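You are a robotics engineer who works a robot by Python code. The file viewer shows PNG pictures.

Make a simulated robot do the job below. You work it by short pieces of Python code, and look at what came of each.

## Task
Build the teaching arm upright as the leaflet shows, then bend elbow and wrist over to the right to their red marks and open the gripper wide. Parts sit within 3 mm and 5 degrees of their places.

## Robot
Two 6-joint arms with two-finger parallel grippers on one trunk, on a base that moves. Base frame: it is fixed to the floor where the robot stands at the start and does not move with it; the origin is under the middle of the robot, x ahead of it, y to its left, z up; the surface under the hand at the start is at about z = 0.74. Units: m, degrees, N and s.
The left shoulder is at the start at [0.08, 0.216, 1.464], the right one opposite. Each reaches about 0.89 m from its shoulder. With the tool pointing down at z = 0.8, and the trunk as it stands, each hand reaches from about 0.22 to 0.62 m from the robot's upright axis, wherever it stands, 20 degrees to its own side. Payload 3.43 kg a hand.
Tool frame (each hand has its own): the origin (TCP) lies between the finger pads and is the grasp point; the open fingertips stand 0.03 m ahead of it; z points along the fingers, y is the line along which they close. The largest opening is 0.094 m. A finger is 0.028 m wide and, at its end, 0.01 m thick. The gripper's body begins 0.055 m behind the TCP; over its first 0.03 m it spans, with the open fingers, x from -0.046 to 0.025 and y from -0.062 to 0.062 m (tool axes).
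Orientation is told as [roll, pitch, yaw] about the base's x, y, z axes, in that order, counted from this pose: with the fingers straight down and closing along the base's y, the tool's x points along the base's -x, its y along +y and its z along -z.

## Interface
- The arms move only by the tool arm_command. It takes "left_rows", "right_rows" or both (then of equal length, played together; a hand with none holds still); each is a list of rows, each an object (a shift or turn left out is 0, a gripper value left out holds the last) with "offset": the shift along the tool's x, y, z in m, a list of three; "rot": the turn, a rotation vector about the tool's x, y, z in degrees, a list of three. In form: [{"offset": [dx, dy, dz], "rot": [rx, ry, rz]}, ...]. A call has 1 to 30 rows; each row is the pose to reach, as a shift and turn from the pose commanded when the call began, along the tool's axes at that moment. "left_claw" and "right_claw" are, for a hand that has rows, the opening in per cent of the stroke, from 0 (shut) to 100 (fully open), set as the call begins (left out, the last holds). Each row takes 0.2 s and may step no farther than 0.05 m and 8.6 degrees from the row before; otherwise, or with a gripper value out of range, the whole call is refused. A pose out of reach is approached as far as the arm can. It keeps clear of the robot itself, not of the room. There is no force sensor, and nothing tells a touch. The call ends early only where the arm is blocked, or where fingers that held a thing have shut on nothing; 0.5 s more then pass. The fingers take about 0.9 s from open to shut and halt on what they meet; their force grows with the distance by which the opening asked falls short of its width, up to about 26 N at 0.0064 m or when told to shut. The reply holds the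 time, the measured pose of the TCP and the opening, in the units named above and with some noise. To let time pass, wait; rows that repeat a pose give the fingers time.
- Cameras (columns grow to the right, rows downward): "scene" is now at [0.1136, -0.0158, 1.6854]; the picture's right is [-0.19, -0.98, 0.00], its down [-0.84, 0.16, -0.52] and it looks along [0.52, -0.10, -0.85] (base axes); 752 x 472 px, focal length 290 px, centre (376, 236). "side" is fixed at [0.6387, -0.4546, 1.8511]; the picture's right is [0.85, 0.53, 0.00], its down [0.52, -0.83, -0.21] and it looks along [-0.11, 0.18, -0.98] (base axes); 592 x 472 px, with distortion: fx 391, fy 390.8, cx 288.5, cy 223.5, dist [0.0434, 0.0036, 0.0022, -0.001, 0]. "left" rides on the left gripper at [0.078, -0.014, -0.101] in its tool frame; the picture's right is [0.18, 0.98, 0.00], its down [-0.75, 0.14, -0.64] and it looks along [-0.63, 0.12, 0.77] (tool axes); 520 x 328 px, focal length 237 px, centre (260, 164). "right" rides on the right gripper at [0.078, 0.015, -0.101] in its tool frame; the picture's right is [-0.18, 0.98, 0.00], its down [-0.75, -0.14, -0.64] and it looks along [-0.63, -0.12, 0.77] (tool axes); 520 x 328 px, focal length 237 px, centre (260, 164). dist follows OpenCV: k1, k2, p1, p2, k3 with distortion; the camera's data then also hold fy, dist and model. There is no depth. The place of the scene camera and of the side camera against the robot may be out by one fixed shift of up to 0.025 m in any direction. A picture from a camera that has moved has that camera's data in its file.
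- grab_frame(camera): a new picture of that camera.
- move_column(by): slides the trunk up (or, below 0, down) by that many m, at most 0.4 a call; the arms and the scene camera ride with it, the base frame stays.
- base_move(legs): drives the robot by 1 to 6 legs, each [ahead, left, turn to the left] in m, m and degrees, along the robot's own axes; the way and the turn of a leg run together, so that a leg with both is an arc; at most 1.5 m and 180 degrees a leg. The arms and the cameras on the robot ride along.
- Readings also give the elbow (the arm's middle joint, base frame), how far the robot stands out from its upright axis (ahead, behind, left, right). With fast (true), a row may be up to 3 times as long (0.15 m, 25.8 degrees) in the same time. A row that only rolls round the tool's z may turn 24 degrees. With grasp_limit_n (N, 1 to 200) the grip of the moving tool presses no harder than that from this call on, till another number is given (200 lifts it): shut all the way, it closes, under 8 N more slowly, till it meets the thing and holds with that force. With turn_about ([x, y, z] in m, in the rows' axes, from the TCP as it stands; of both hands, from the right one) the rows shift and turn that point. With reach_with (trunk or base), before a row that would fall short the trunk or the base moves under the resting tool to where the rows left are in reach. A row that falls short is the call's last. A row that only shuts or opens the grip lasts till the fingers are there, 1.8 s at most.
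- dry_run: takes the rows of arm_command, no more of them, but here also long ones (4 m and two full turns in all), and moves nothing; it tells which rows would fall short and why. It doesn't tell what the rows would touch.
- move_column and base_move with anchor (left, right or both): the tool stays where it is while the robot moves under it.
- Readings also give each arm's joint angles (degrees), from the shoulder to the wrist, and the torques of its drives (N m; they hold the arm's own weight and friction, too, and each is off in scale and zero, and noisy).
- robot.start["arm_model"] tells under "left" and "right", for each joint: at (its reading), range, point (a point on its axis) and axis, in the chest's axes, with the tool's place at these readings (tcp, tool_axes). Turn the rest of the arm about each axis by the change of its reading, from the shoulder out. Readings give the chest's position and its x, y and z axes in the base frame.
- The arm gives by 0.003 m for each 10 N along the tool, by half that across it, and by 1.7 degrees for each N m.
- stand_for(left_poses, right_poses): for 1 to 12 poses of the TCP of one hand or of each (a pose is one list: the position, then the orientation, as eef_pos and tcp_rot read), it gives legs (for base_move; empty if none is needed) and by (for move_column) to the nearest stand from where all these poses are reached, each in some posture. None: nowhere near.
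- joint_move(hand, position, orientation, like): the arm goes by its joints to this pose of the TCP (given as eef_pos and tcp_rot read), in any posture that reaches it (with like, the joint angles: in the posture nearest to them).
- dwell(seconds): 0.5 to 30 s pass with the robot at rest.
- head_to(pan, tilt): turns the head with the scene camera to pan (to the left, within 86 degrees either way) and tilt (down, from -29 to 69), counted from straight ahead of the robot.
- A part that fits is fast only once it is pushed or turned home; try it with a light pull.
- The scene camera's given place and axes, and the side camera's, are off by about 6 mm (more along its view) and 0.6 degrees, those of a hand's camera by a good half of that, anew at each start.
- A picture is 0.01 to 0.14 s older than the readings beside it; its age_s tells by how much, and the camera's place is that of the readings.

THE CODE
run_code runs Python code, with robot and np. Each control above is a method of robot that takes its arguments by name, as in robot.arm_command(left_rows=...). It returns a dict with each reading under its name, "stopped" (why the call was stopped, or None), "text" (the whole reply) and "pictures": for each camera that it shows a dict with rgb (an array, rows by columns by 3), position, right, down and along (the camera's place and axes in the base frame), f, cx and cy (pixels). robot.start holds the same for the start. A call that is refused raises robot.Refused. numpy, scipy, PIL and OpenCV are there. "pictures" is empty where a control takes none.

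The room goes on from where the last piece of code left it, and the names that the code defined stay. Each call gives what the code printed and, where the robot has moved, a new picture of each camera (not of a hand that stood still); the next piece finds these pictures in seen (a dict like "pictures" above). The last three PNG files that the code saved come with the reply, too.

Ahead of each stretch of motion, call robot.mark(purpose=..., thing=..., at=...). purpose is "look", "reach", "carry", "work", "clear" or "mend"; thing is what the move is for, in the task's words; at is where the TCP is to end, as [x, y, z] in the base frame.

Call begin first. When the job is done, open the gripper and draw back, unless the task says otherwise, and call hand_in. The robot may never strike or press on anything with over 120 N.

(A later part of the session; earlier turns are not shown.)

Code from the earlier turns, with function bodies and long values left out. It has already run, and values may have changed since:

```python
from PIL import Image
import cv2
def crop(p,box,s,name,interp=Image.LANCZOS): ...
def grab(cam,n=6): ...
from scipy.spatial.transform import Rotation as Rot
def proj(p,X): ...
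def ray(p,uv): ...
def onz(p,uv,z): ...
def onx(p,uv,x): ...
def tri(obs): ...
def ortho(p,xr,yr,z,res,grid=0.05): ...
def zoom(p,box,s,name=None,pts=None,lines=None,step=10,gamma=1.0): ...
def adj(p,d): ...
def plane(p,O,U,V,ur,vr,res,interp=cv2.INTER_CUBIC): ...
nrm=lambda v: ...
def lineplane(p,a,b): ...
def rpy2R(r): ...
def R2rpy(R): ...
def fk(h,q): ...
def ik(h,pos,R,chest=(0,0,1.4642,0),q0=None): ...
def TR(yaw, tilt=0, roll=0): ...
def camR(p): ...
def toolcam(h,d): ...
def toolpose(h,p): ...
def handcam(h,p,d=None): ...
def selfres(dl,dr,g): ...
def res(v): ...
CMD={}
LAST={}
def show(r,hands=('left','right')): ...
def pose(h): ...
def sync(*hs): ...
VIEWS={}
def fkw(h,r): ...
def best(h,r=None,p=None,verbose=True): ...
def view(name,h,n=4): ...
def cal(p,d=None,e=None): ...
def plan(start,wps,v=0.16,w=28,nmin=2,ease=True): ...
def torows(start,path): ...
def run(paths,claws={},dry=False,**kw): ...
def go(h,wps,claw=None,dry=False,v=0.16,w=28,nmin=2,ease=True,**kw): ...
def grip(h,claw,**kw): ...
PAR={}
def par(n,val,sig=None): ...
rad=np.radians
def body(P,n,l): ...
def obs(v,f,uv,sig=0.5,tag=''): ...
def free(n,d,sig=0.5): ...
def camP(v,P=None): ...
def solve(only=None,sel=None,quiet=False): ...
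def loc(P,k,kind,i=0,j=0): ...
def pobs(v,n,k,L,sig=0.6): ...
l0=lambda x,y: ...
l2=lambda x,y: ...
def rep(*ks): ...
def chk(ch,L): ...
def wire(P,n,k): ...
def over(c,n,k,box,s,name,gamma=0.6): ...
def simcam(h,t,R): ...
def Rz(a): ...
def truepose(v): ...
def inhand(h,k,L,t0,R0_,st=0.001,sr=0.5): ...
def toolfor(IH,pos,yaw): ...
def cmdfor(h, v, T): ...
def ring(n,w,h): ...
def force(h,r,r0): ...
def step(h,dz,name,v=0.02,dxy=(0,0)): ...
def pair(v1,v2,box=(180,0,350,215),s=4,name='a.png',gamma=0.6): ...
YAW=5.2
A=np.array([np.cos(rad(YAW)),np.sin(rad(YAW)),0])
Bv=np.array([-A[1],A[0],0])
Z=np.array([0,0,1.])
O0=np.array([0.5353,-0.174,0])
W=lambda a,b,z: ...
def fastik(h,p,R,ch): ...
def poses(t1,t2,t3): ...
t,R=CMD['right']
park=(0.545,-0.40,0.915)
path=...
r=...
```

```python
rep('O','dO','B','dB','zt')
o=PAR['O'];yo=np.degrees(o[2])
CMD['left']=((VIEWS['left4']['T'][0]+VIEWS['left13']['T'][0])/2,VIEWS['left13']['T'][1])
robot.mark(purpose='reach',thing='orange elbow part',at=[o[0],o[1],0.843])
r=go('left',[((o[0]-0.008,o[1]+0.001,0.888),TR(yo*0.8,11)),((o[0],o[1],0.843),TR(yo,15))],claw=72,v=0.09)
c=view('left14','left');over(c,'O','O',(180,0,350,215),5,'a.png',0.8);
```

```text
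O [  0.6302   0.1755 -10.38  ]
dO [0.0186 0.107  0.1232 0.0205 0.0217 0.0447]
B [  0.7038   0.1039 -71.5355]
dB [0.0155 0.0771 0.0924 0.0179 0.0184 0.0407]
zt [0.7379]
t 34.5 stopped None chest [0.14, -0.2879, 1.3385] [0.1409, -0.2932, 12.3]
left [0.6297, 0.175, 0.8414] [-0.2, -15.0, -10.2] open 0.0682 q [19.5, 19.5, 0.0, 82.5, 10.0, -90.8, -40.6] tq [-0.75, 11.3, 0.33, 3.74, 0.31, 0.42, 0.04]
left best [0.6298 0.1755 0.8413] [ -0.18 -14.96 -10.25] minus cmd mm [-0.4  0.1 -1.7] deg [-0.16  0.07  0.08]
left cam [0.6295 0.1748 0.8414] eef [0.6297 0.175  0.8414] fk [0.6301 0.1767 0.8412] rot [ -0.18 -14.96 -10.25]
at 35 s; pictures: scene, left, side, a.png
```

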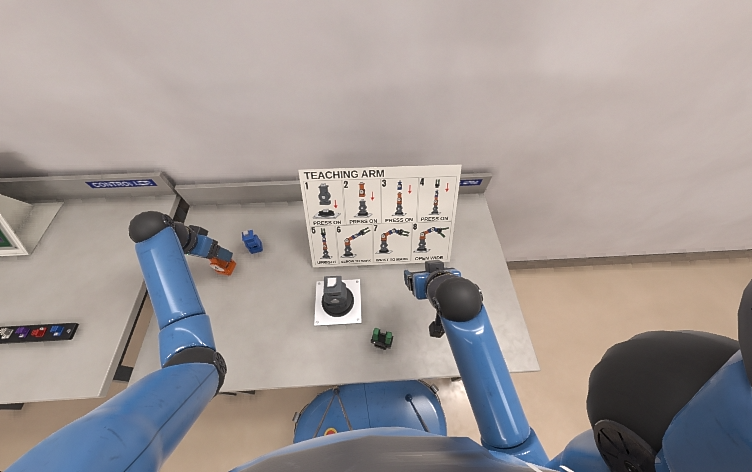

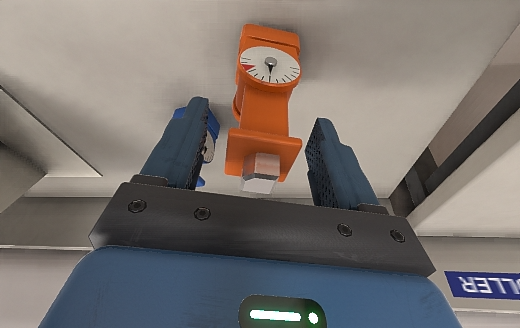

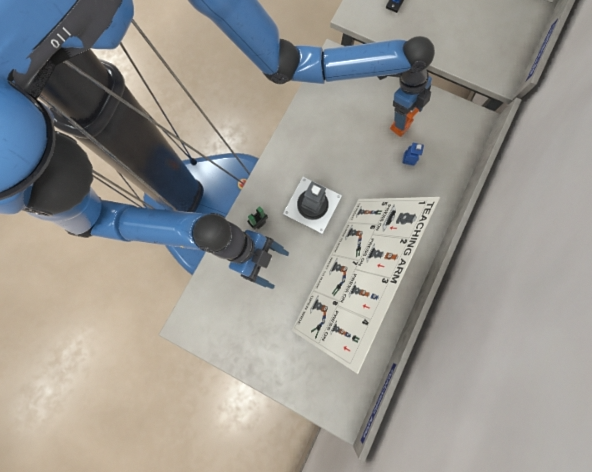

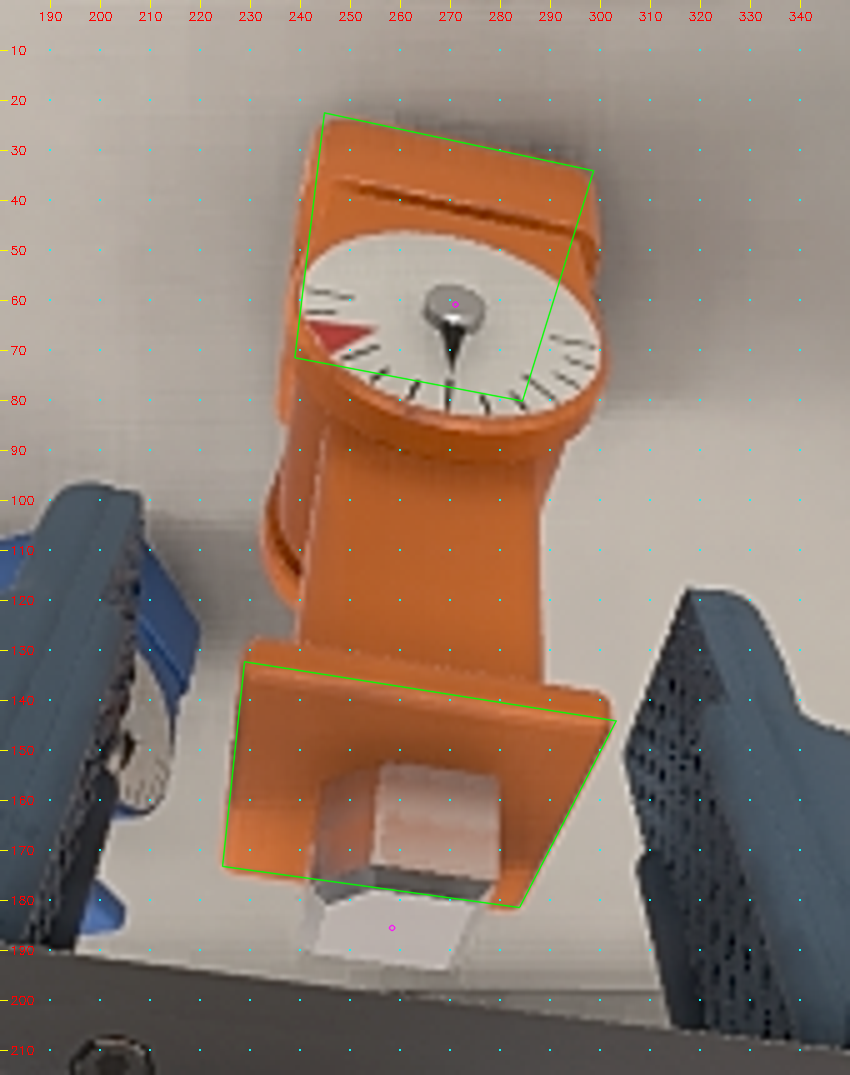

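```python
pobs('left14','O','O',[('fl',-1,-1,(228.3,134)),('fl',-1,1,(302.8,145.5)),('fl',1,1,(283.7,182.2)),('fl',1,-1,(224.2,174)),('hub',0,0,(270.8,60.8)),('bot',-1,-1,(244.5,23)),('bot',-1,1,(298.3,34.5)),('peg',0,0,(258,186.8))])
solve();rep('O','dO','zt','c_left','c_right','plate')
t,R=truepose('left14');print('flange centre in tool',R.T@(body(PAR,'O',(0,0,PAR['dO'][1]))-t))
r=grip('left',0)
c=view('left15','left');pair('left14','left15',(200,10,330,205),5,gamma=0.8)
```

```text
rms 0.5711747787322302
  outlier right8 peg0c [340.3  27. ] [ 0.3 -1.2]
O [  0.63     0.1753 -10.3495]
dO [0.0185 0.1073 0.1235 0.0204 0.0215 0.0441]
zt [0.7383]
c_left [ 0.0024 -0.0005 -0.0041  0.0438 -0.0778  0.1215]
c_right [ 0.0008 -0.0017  0.0035  0.2763 -0.1004  0.3182]
plate [ 0.5352 -0.174   5.2082  0.7451]
flange centre in tool [-0.0014 -0.0002 -0.0041]
t 35.8 stopped None chest [0.1399, -0.2879, 1.3385] [0.1408, -0.2932, 12.3]
left [0.631, 0.1754, 0.8422] [-0.2, -14.9, -10.2] open 0.0418 q [19.5, 19.6, 0.0, 82.4, 10.0, -90.8, -40.5] tq [-0.33, 10.81, 0.4, 3.77, 0.41, 0.43, 0.0]
left best [0.6305 0.1761 0.8416] [ -0.17 -14.96 -10.22] minus cmd mm [ 0.3  0.6 -1.4] deg [-0.16  0.07  0.11]
left cam [0.6299 0.1757 0.841 ] eef [0.631  0.1754 0.8422] fk [0.6305 0.1771 0.8416] rot [ -0.17 -14.96 -10.22]
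at 36 s; pictures: scene, left, side, a.png
```

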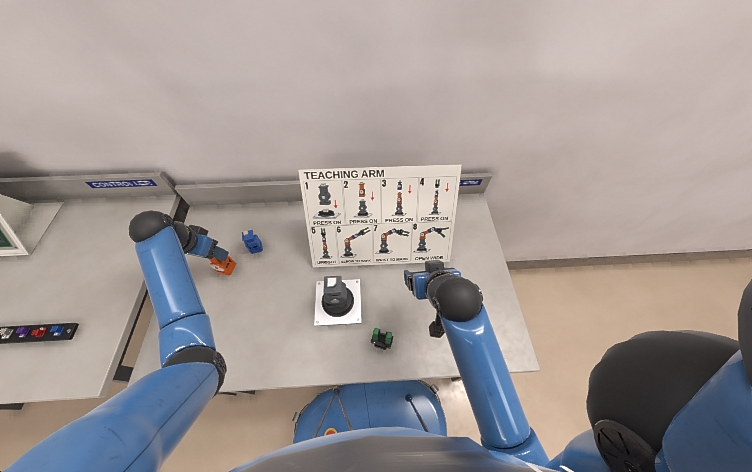

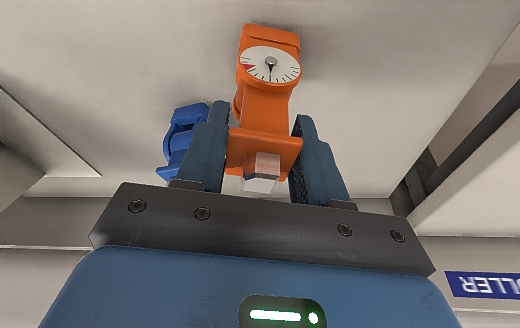

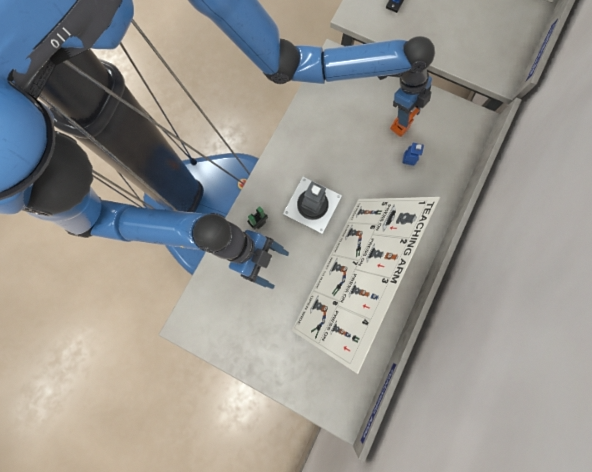

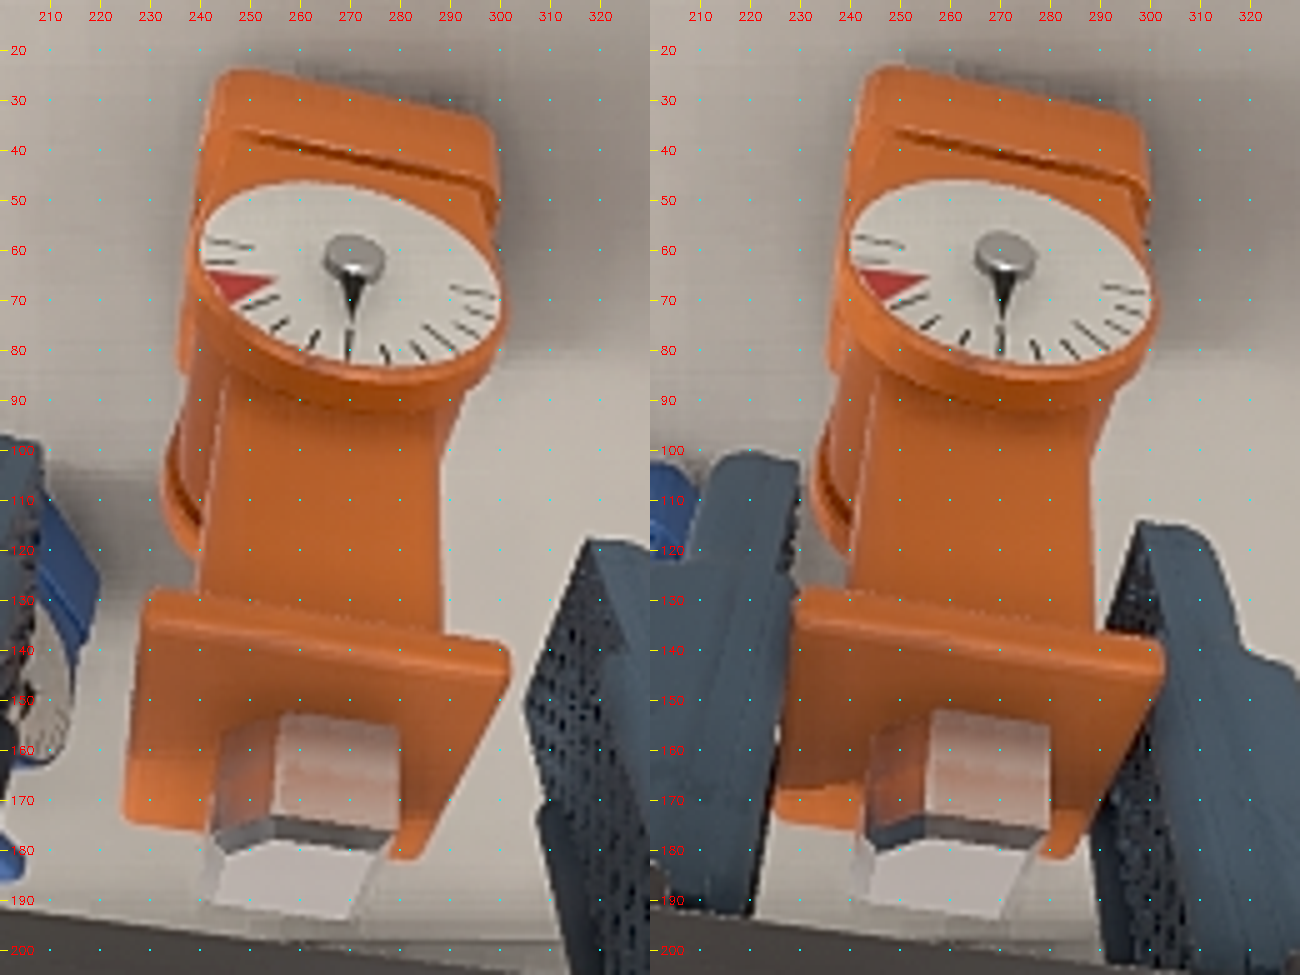

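```python
t,R=truepose('left14')
IH=(R.T@(body(PAR,'O',(0,0,0))-t),R.T@Rz(PAR['O'][2]));print(IH[0])
robot.mark(purpose='carry',thing='orange elbow part',at=[0.534,-0.174,0.976])
z0=LAST['r']['chest position'][2]
r=robot.move_column(by=0.115);show(r)
dz=r['chest position'][2]-z0
for h in CMD: CMD[h]=(CMD[h][0]+[0,0,dz],CMD[h][1]);print(h,CMD[h][0],best(h)[0])
wp=[((0.575,0.04,1.0),TR(-1,15)),(W(-0.01,0.052,1.01),TR(YAW,15))]
r=go('left',wp,dry=True)
if 'every row' in r['text'] and LAST['r']['left_opening']>0.035:
    r=go('left',wp)
    c=view('left16','left');view('scene16','scene');view('right16','right')
    over(c,'GS','G',(140,0,330,205),6,'a.png',0.7);
```

```text
[0.0263 0.0001 0.0995]
t 37.8 stopped None chest [0.1394, -0.2886, 1.4556] [0.1408, -0.2932, 12.3]
left [0.6301, 0.1759, 0.9566] [-0.2, -14.9, -10.2] open 0.0418 q [19.5, 19.5, 0.0, 82.5, 10.0, -90.8, -40.5] tq [-0.44, 11.41, 0.26, 4.24, 0.47, 0.3, 0.04]
right [0.5446, -0.3985, 1.0306] [0.0, -34.8, 9.0] open 0.0751 q [-9.6, -26.5, 0.0, 138.8, -7.2, -78.2, 11.9] tq [0.43, 1.87, -0.08, 8.0, -0.07, 0.44, -0.13]
left cam [0.6297 0.1738 0.9557] eef [0.6301 0.1759 0.9566] fk [0.6295 0.176  0.9582] rot [ -0.19 -14.94 -10.2 ]
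left [0.6302 0.1755 0.9601] [0.6298 0.1752 0.9568]
right cam [ 0.5465 -0.401   1.0309] eef [ 0.5446 -0.3985  1.0306] fk [ 0.5441 -0.399   1.033 ] rot [  0.1  -34.83   8.9 ]
right [ 0.545  -0.4     1.0321] [ 0.5451 -0.3995  1.0315]
13 rows every row is in reach
t 40.8 stopped None chest [0.1393, -0.2889, 1.4557] [0.1409, -0.2932, 12.3]
left [0.5224, -0.1238, 1.0072] [0.1, -15.0, 5.5] open 0.0418 q [-24.7, -5.2, 0.0, 122.9, -4.9, -103.4, 16.6] tq [0.36, 5.06, 0.42, 3.98, 0.09, 0.44, -0.05]
left best [ 0.5214 -0.1237  1.0075] [  0.1  -15.01   5.52] minus cmd mm [ 0.8 -0.6 -2.5] deg [ 0.09 -0.    0.34]
left cam [ 0.5215 -0.1244  1.0069] eef [ 0.5224 -0.1238  1.0072] fk [ 0.5204 -0.1229  1.0085] rot [  0.1  -15.01   5.52]
right cam [ 0.5465 -0.4011  1.0313] eef [ 0.5446 -0.3986  1.031 ] fk [ 0.5445 -0.3991  1.0334] rot [  0.14 -34.84   8.86]
at 41 s; pictures: scene, right, left, side, a.png
```

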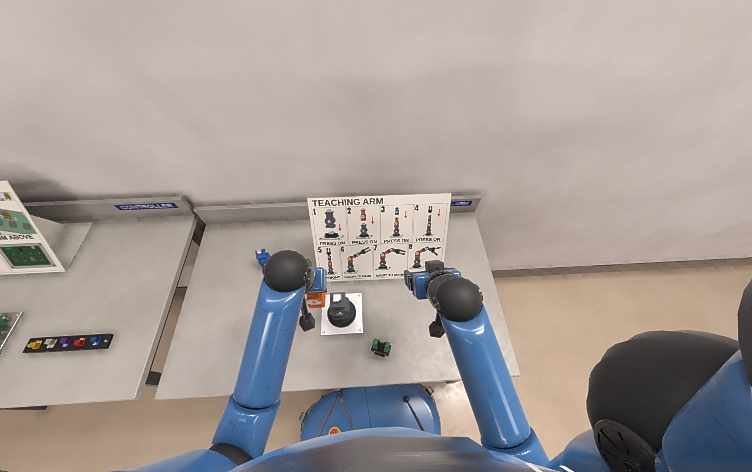

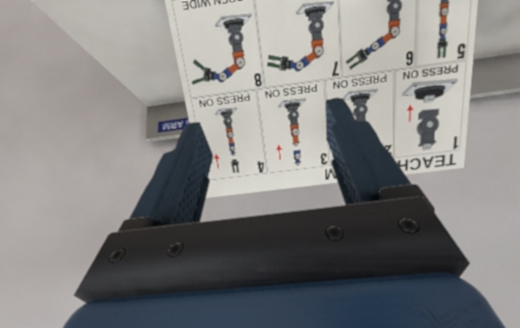

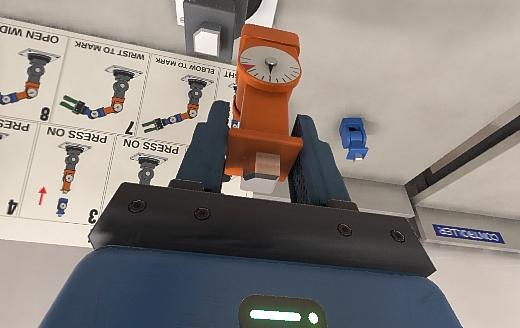

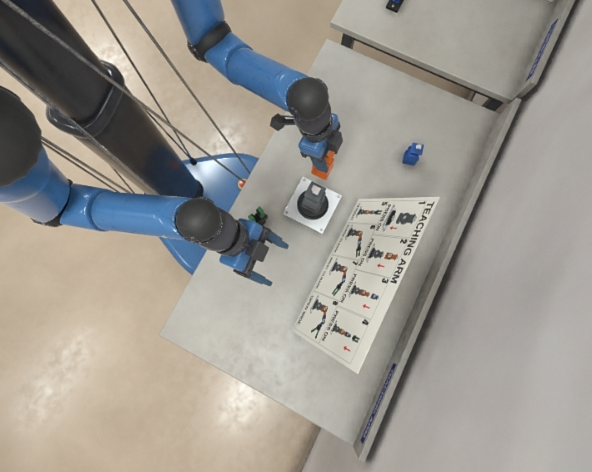

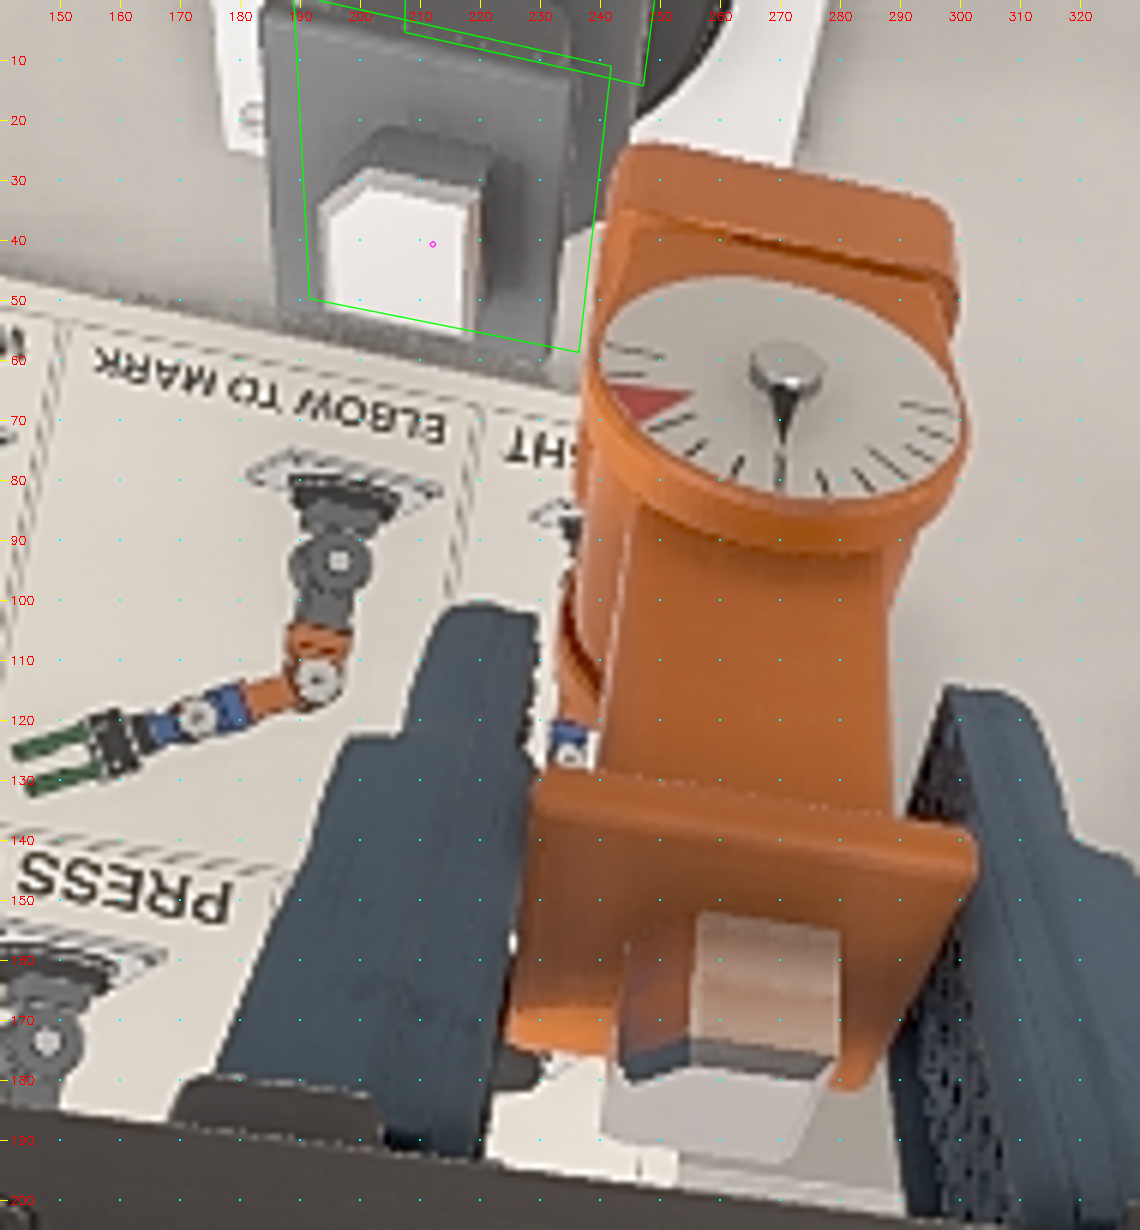

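```python
c=camP('left16');view('side16','side')
seg=lambda a,b:[a+(b-a)*s for s in np.linspace(0,1,5)]
Ls=[proj(c,ring('plate',PAR['dplate'][0],0))]+[proj(c,seg(PAR[a],PAR[b])) for a,b in [('lBL','lBR'),('lTL','lTR'),('lBL','lTL')]]+list(proj(c,wire(PAR,'B','B')[0]))+list(proj(c,wire(PAR,'GS','G')[0]))
zoom(c,(0,0,400,260),4,'a.png',lines=Ls,step=20)
zoom(c,(170,0,285,75),12,'b.png',gamma=0.7,step=5)
a=over(camP('side16'),'GS','G',(285,135,345,235),10,None);b=over(camP('scene16'),'GS','G',(300,250,370,350),10,None)
Image.fromarray(np.hstack([a,b])).save('c.png')
```

```text
at 41 s; pictures: a.png, b.png, c.png
```

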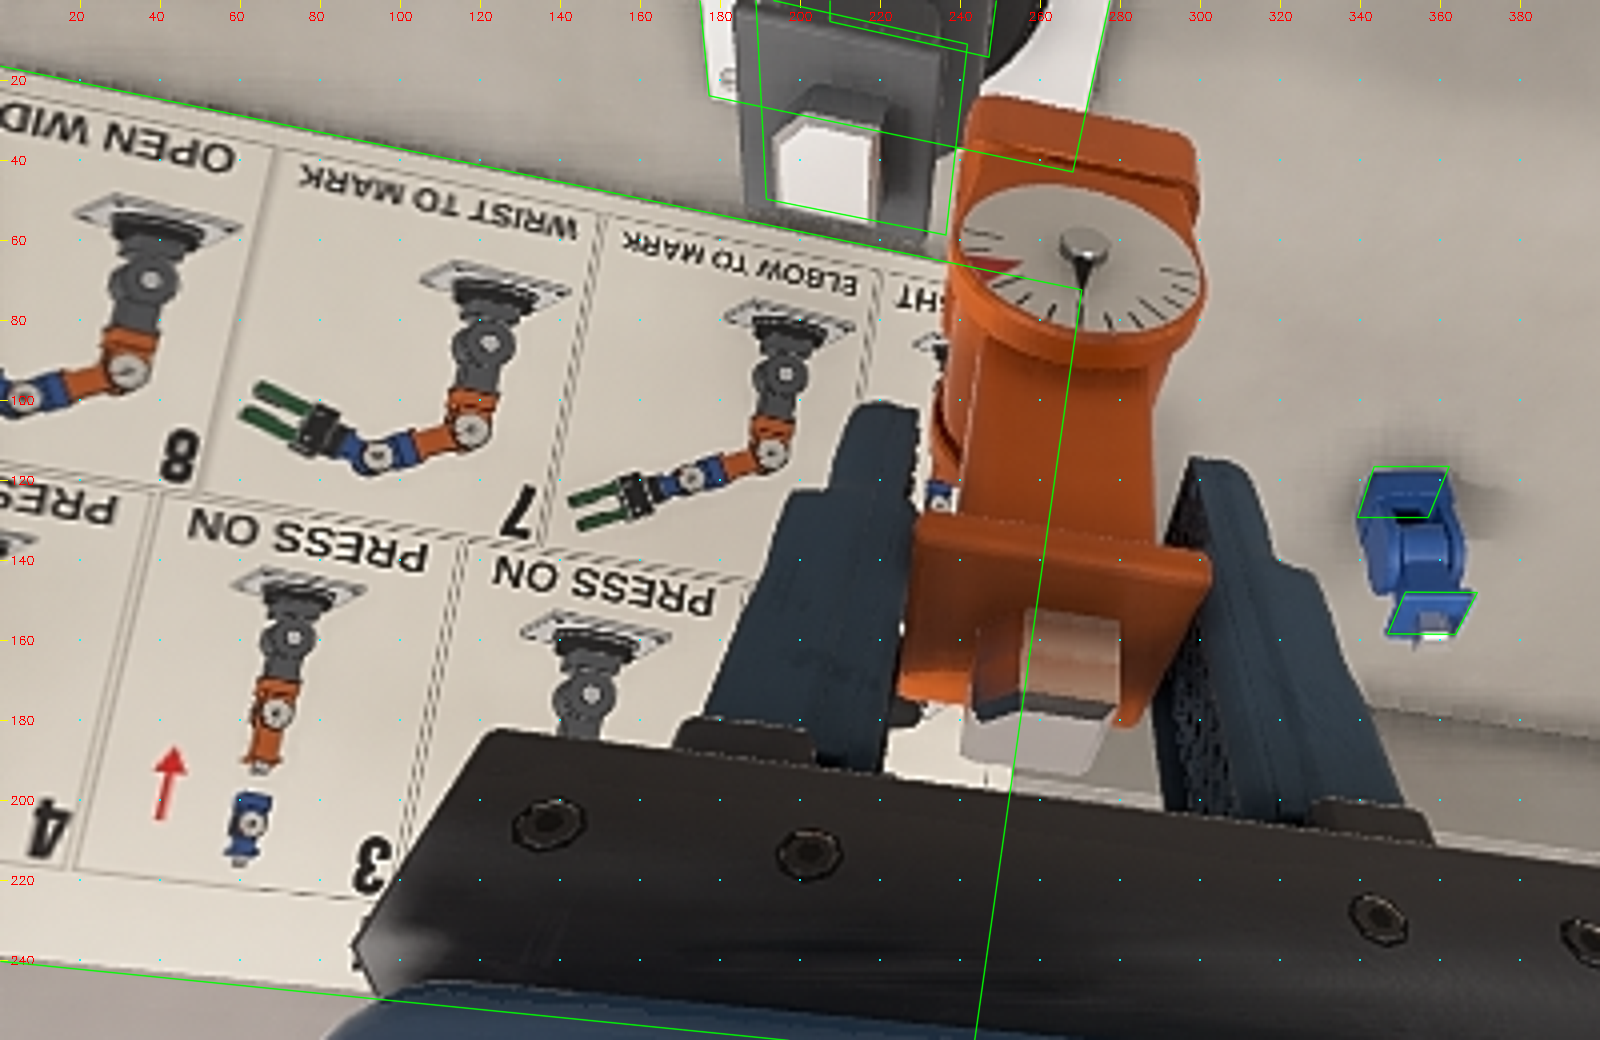

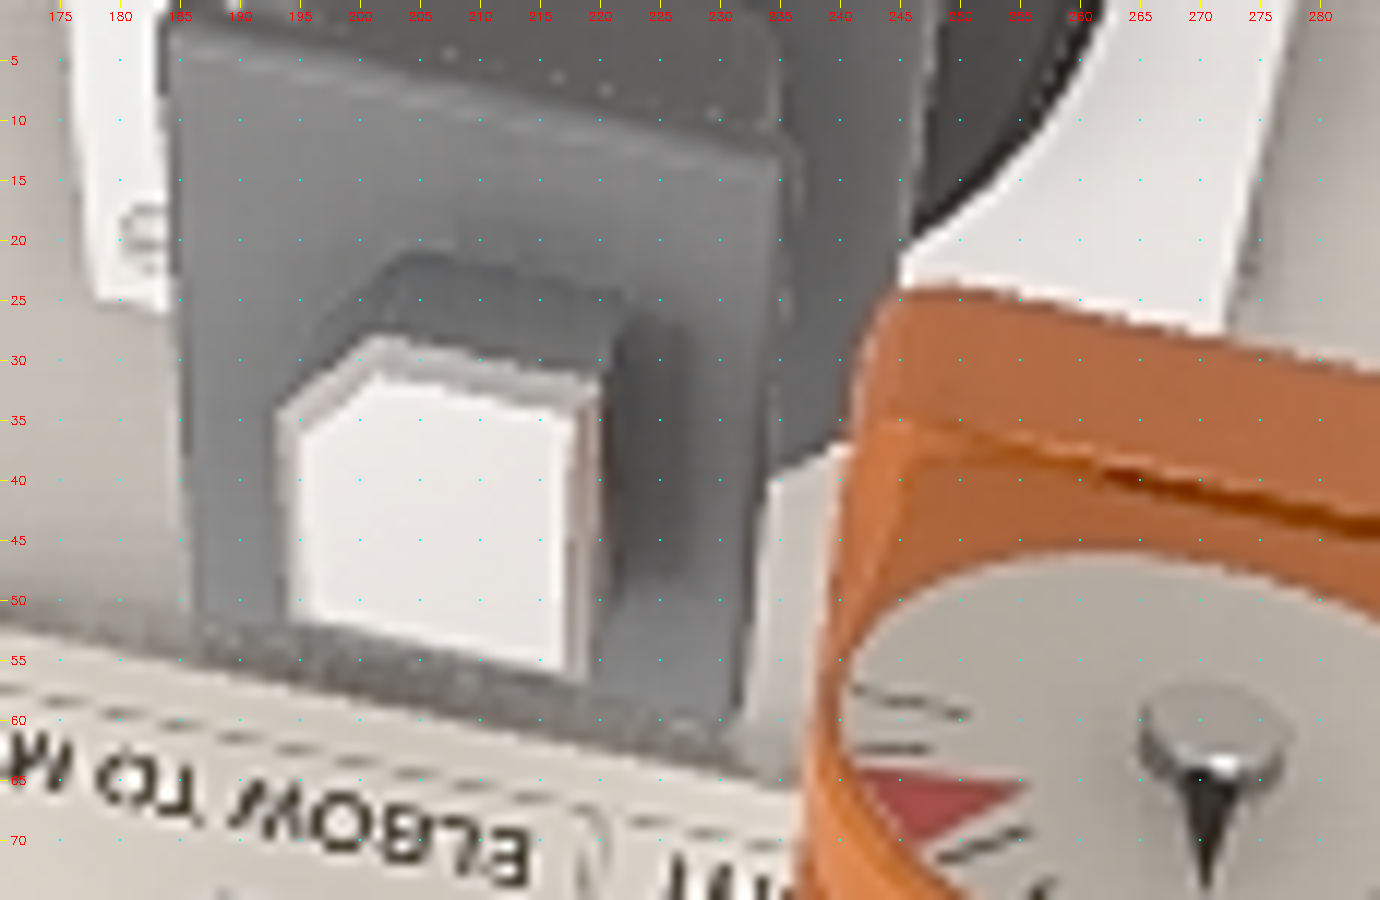

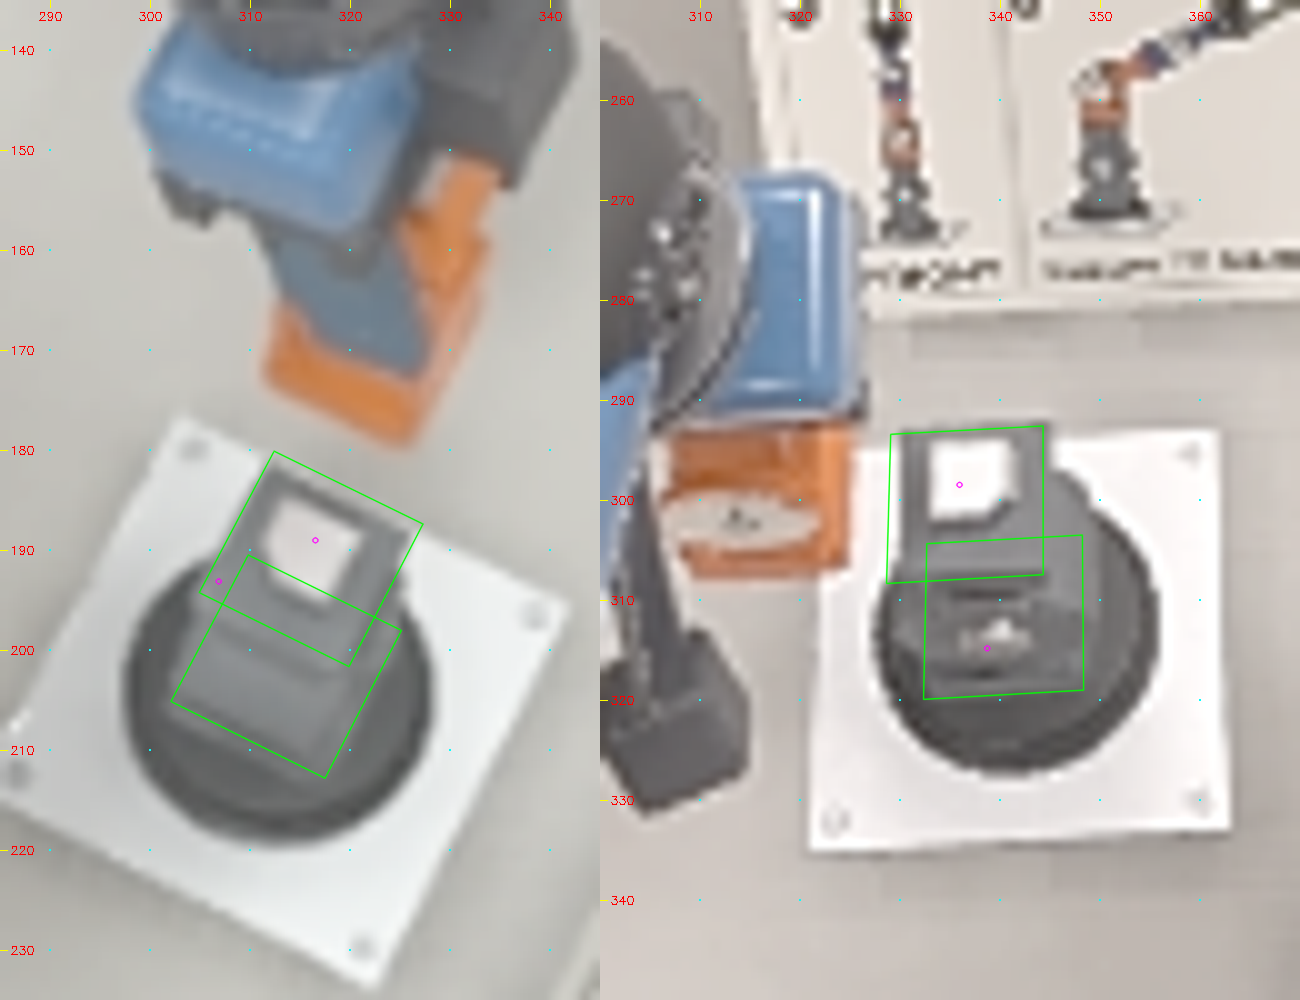

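```python
rep('GS')
par('GS',[0.5353,-0.174,rad(5.2),0.7675],[0.001,0.001,rad(0.3),0.001])
pobs('left16','GS','G',[('fl',-1,-1,(183.5,2.5)),('fl',-1,1,(235.6,13.5)),('fl',1,1,(231,61)),('fl',1,-1,(186.3,51.7)),('peg',0,0,(206.2,43.4))])
obs('left16',lambda P:body(P,'plate',(P['dplate'][0],-P['dplate'][0],0)),(177.8,25),0.5,'pFR')
pobs('side16','GS','G',[('peg',0,0,(316,190))],0.4)
solve();rep('GS','dG','plate','O','dO','c_left','e_left16')
t,R=truepose('left14')
IH=(R.T@(body(PAR,'O',(0,0,0))-t),R.T@Rz(PAR['O'][2]))
def shift(v1,v2,boxes):
    out=[]
    for b in boxes:
        a1,a2=[cv2.cvtColor(VIEWS[v]['rgb'],cv2.COLOR_RGB2GRAY).astype(np.float32) for v in (v1,v2)]
        M=np.array([[1,0,b[0]],[0,1,b[1]]],np.float32)
        try: cc,M=cv2.findTransformECC(a1[b[1]:b[3],b[0]:b[2]],a2,M,cv2.MOTION_TRANSLATION,(3,50,1e-5),None,1);out.append((round(float(M[0,2]-b[0]),2),round(float(M[1,2]-b[1]),2),round(cc,2)))
        except Exception as e: out.append(None)
    return out
print('dial shift',shift('left14','left16',[(245,55,296,76)]))
gs=PAR['GS'];ztop=gs[3]+PAR['dG'][2];zseat=gs[3]+PAR['dG'][1];print(ztop,zseat)
T=toolfor(IH,(gs[0],gs[1],ztop+0.004),gs[2]);ct=cmdfor('left','left16',T);print(T[0],ct[0],R2rpy(ct[1]))
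r=go('left',[(ct[0]+[0,0.008,0.007],ct[1]),ct],v=0.08)
c=view('left17','left');t,R=truepose('left17');print('bottom',t+R@IH[0],Rot.from_matrix(R@IH[1]).as_euler('xyz',degrees=True))
Ls=[proj(c,ring('plate',PAR['dplate'][0],0)),proj(c,wire(PAR,'GS','G')[0][0]),proj(c,seg(PAR['lBL'],PAR['lBR']))]
zoom(c,(200,0,340,100),9,'a.png',lines=Ls,gamma=0.7);
```

```text
GS [ 0.5345 -0.1691  5.106   0.7647]
rms 0.5731812473755853
  outlier right8 peg0c [340.3  27. ] [ 0.3 -1.2]
GS [ 0.5356 -0.1737  5.1372  0.7677]
dG [0.0217 0.1054 0.1211 0.0246 0.024  0.0474]
plate [ 0.535  -0.1739  5.2428  0.7453]
O [  0.6296   0.1753 -10.3649]
dO [0.0185 0.1073 0.1235 0.0205 0.0216 0.0441]
c_left [ 0.0025 -0.0006 -0.0047  0.0569 -0.0024  0.1376]
e_left16 [-0.0004 -0.0001 -0.     -0.0068  0.0158 -0.0061]
dial shift [(0.23, -0.27, 0.92)]
0.8887555175033292 0.8730252692774831
[ 0.5357 -0.1735  0.9953] [ 0.5353 -0.1728  0.9978] [ -0.2656 -14.9778   4.935 ]
t 42.3 stopped None chest [0.1393, -0.2889, 1.4557] [0.1409, -0.2932, 12.3]
left [0.5363, -0.1724, 0.9949] [-0.4, -15.0, 5.1] open 0.0418 q [-32.2, -1.5, 0.0, 116.8, -6.1, -101.4, 23.4] tq [0.07, 5.81, 0.24, 4.22, 0.12, 0.49, -0.02]
left best [ 0.5357 -0.1733  0.9953] [ -0.44 -14.99   5.1 ] minus cmd mm [ 0.5 -0.5 -2.5] deg [-0.16 -0.03  0.12]
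left cam [ 0.5351 -0.1747  0.9941] eef [ 0.5363 -0.1724  0.9949] fk [ 0.5357 -0.1729  0.9969] rot [ -0.44 -14.99   5.1 ]
bottom [ 0.5358 -0.174   0.8927] [-0.2522 -0.0219  4.9189]
at 42 s; pictures: scene, left, side, a.png
```

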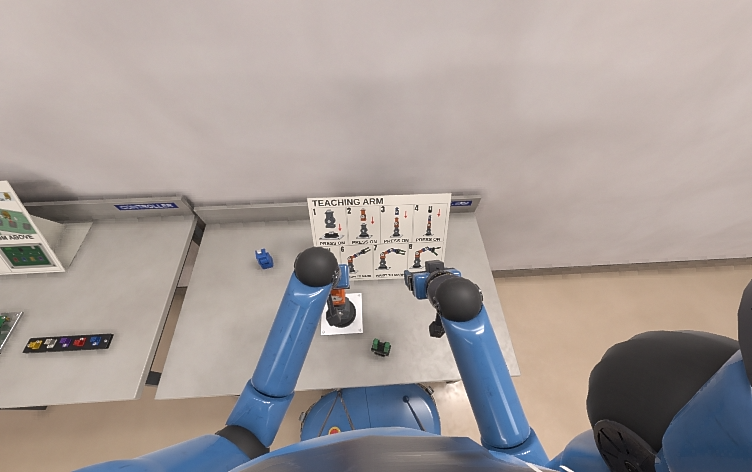

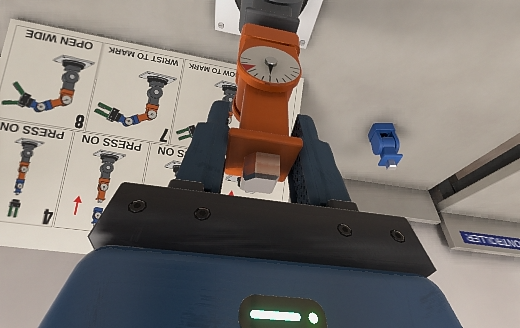

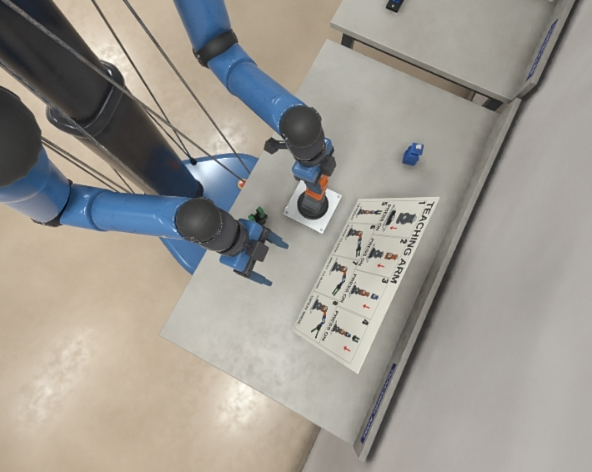

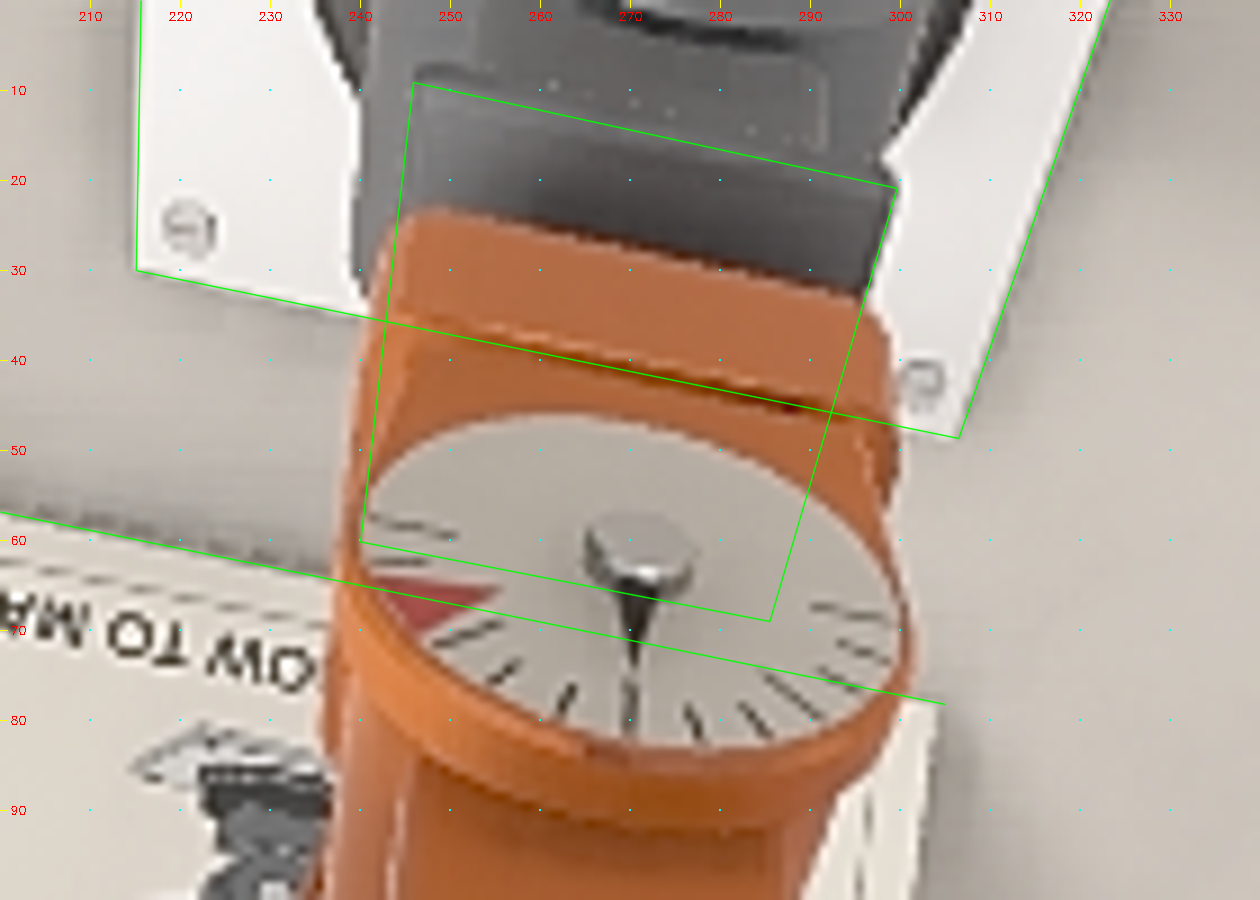

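```python
r0=LAST['r']
robot.mark(purpose='work',thing='orange elbow part: press it onto the grey part',at=[0.5357,-0.1735,0.9756])
c=step('left',-0.027,'left18',dxy=(-0.0002,0.0002))
print('dial shift',shift('left17','left18',[(245,55,296,76),(235,128,298,180)]))
pair('left17','left18',(205,0,335,205),5,gamma=0.7)
```

```text
t 44.3 stopped None chest [0.1361, -0.2891, 1.4542] [0.1408, -0.2931, 12.3]
left [0.534, -0.1739, 0.9787] [-0.4, -15.4, 5.1] open 0.0418 q [-32.3, -2.4, 0.0, 114.3, -6.2, -97.9, 23.9] tq [-1.5, 0.6, 0.48, -1.76, 1.03, 0.35, 0.02]
left best [ 0.5339 -0.1736  0.9786] [ -0.42 -15.38   5.16] minus cmd mm [-1.2 -1.   7.7] deg [-0.11 -0.41  0.19]
force by hand ~ [  2.4  -4.3 -17.9]
left cam [ 0.5338 -0.1737  0.9789] eef [ 0.534  -0.1739  0.9787] fk [ 0.5339 -0.1731  0.9781] rot [ -0.42 -15.38   5.16]
bottom [ 0.5346 -0.1742  0.876 ] [-0.2344 -0.4093  4.9902]
dial shift [(0.23, -0.27, 0.92), (0.06, 0.3, 0.95)]
at 44 s; pictures: scene, left, side, a.png
```

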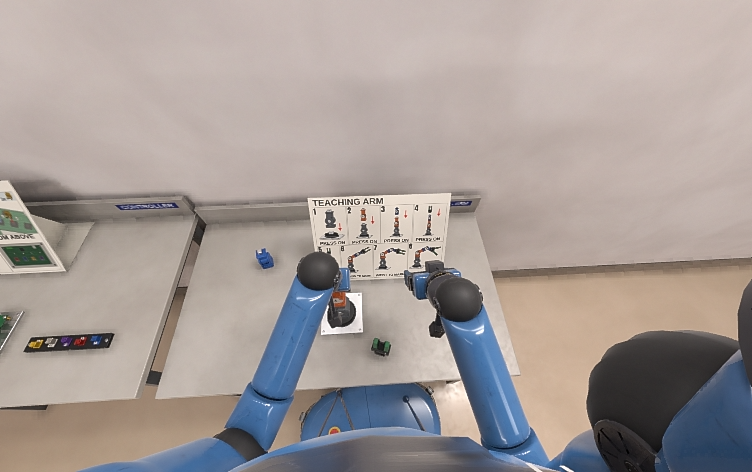

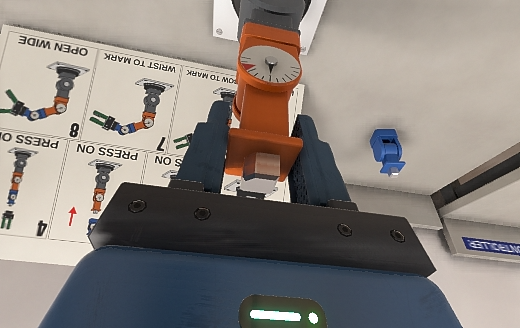

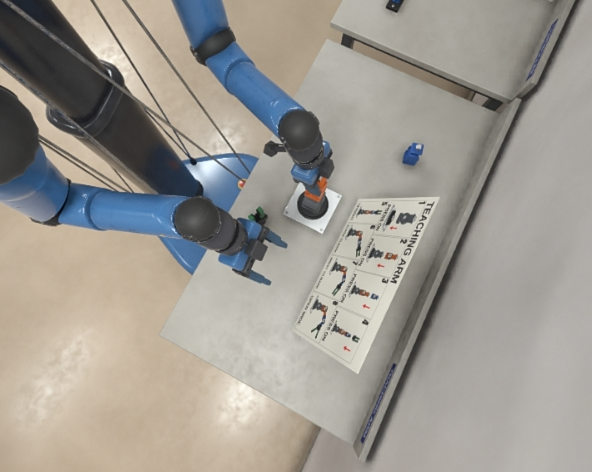

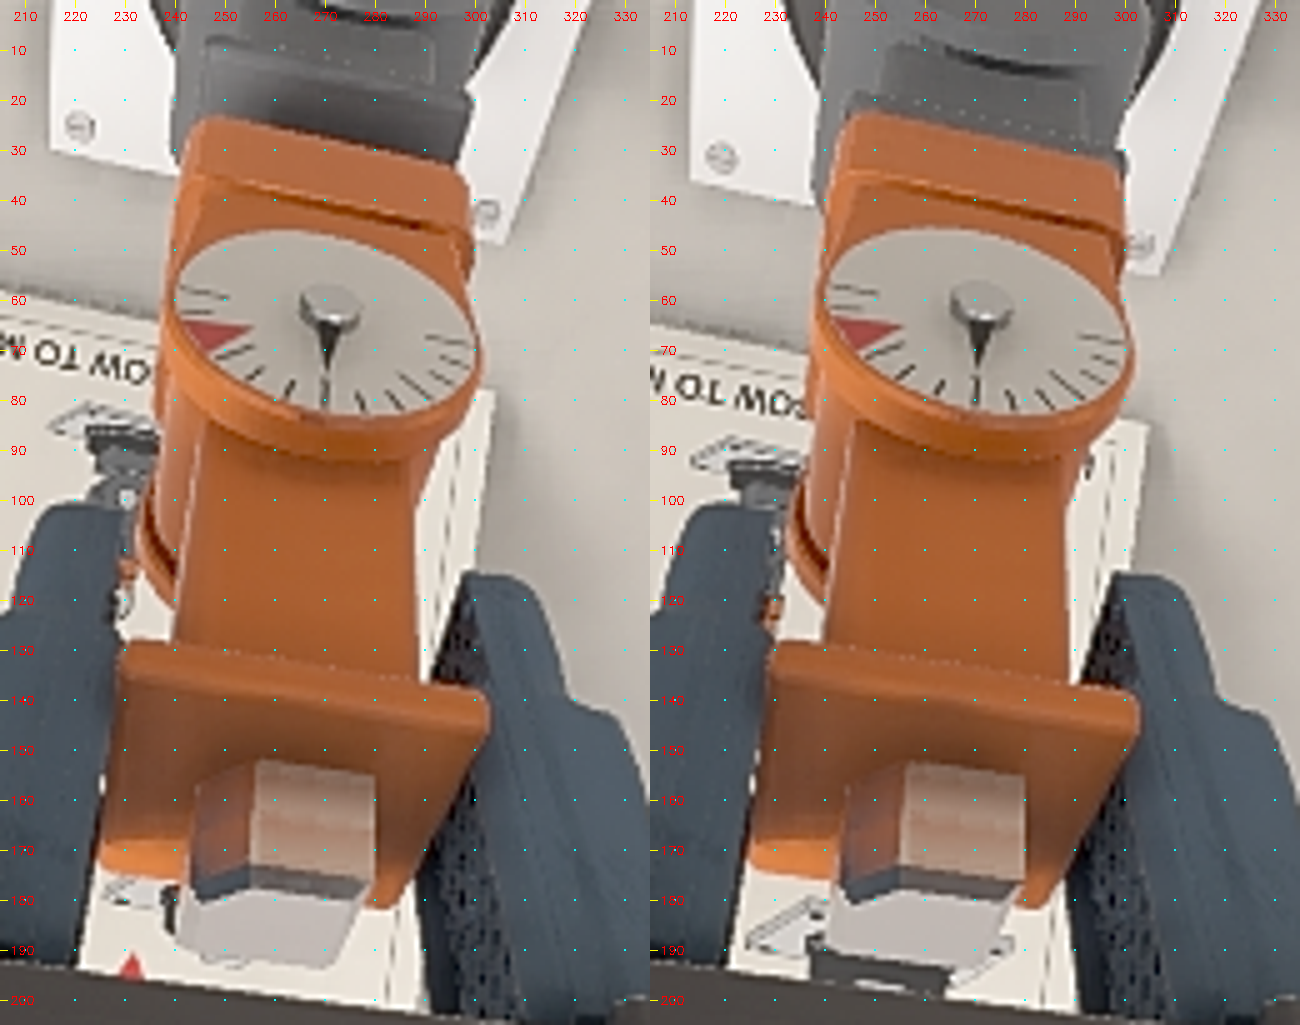

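```python
c=step('left',-0.005,'left19')
print('shift dial, flange, grey, plate',shift('left18','left19',[(245,55,296,76),(235,128,298,180),(236,2,305,18),(208,20,232,42)]))
pair('left18','left19',(225,0,315,90),8,gamma=0.6)
```

```text
t 45.1 stopped None chest [0.1361, -0.2896, 1.4541] [0.1409, -0.2932, 12.3]
left [0.5351, -0.173, 0.9752] [-0.6, -15.8, 5.2] open 0.0423 q [-32.2, -2.7, 0.0, 114.1, -6.2, -97.0, 23.9] tq [-0.24, -0.77, 0.32, -2.96, 1.22, 0.09, 0.04]
left best [ 0.535  -0.1735  0.975 ] [ -0.56 -15.76   5.21] minus cmd mm [-0.1 -0.9  9.1] deg [-0.21 -0.8   0.2 ]
force by hand ~ [  2.6  -3.  -21.3]
left cam [ 0.5355 -0.1747  0.9741] eef [ 0.5351 -0.173   0.9752] fk [ 0.5345 -0.173   0.9756] rot [ -0.56 -15.76   5.21]
bottom [ 0.5364 -0.1743  0.8724] [-0.3675 -0.7882  5.0013]
shift dial, flange, grey, plate [(0.48, 1.66, 0.92), (-0.14, 3.89, 0.87), (0.69, -0.01, 0.96), (0.36, -0.59, 0.97)]
at 45 s; pictures: scene, side, a.png
```

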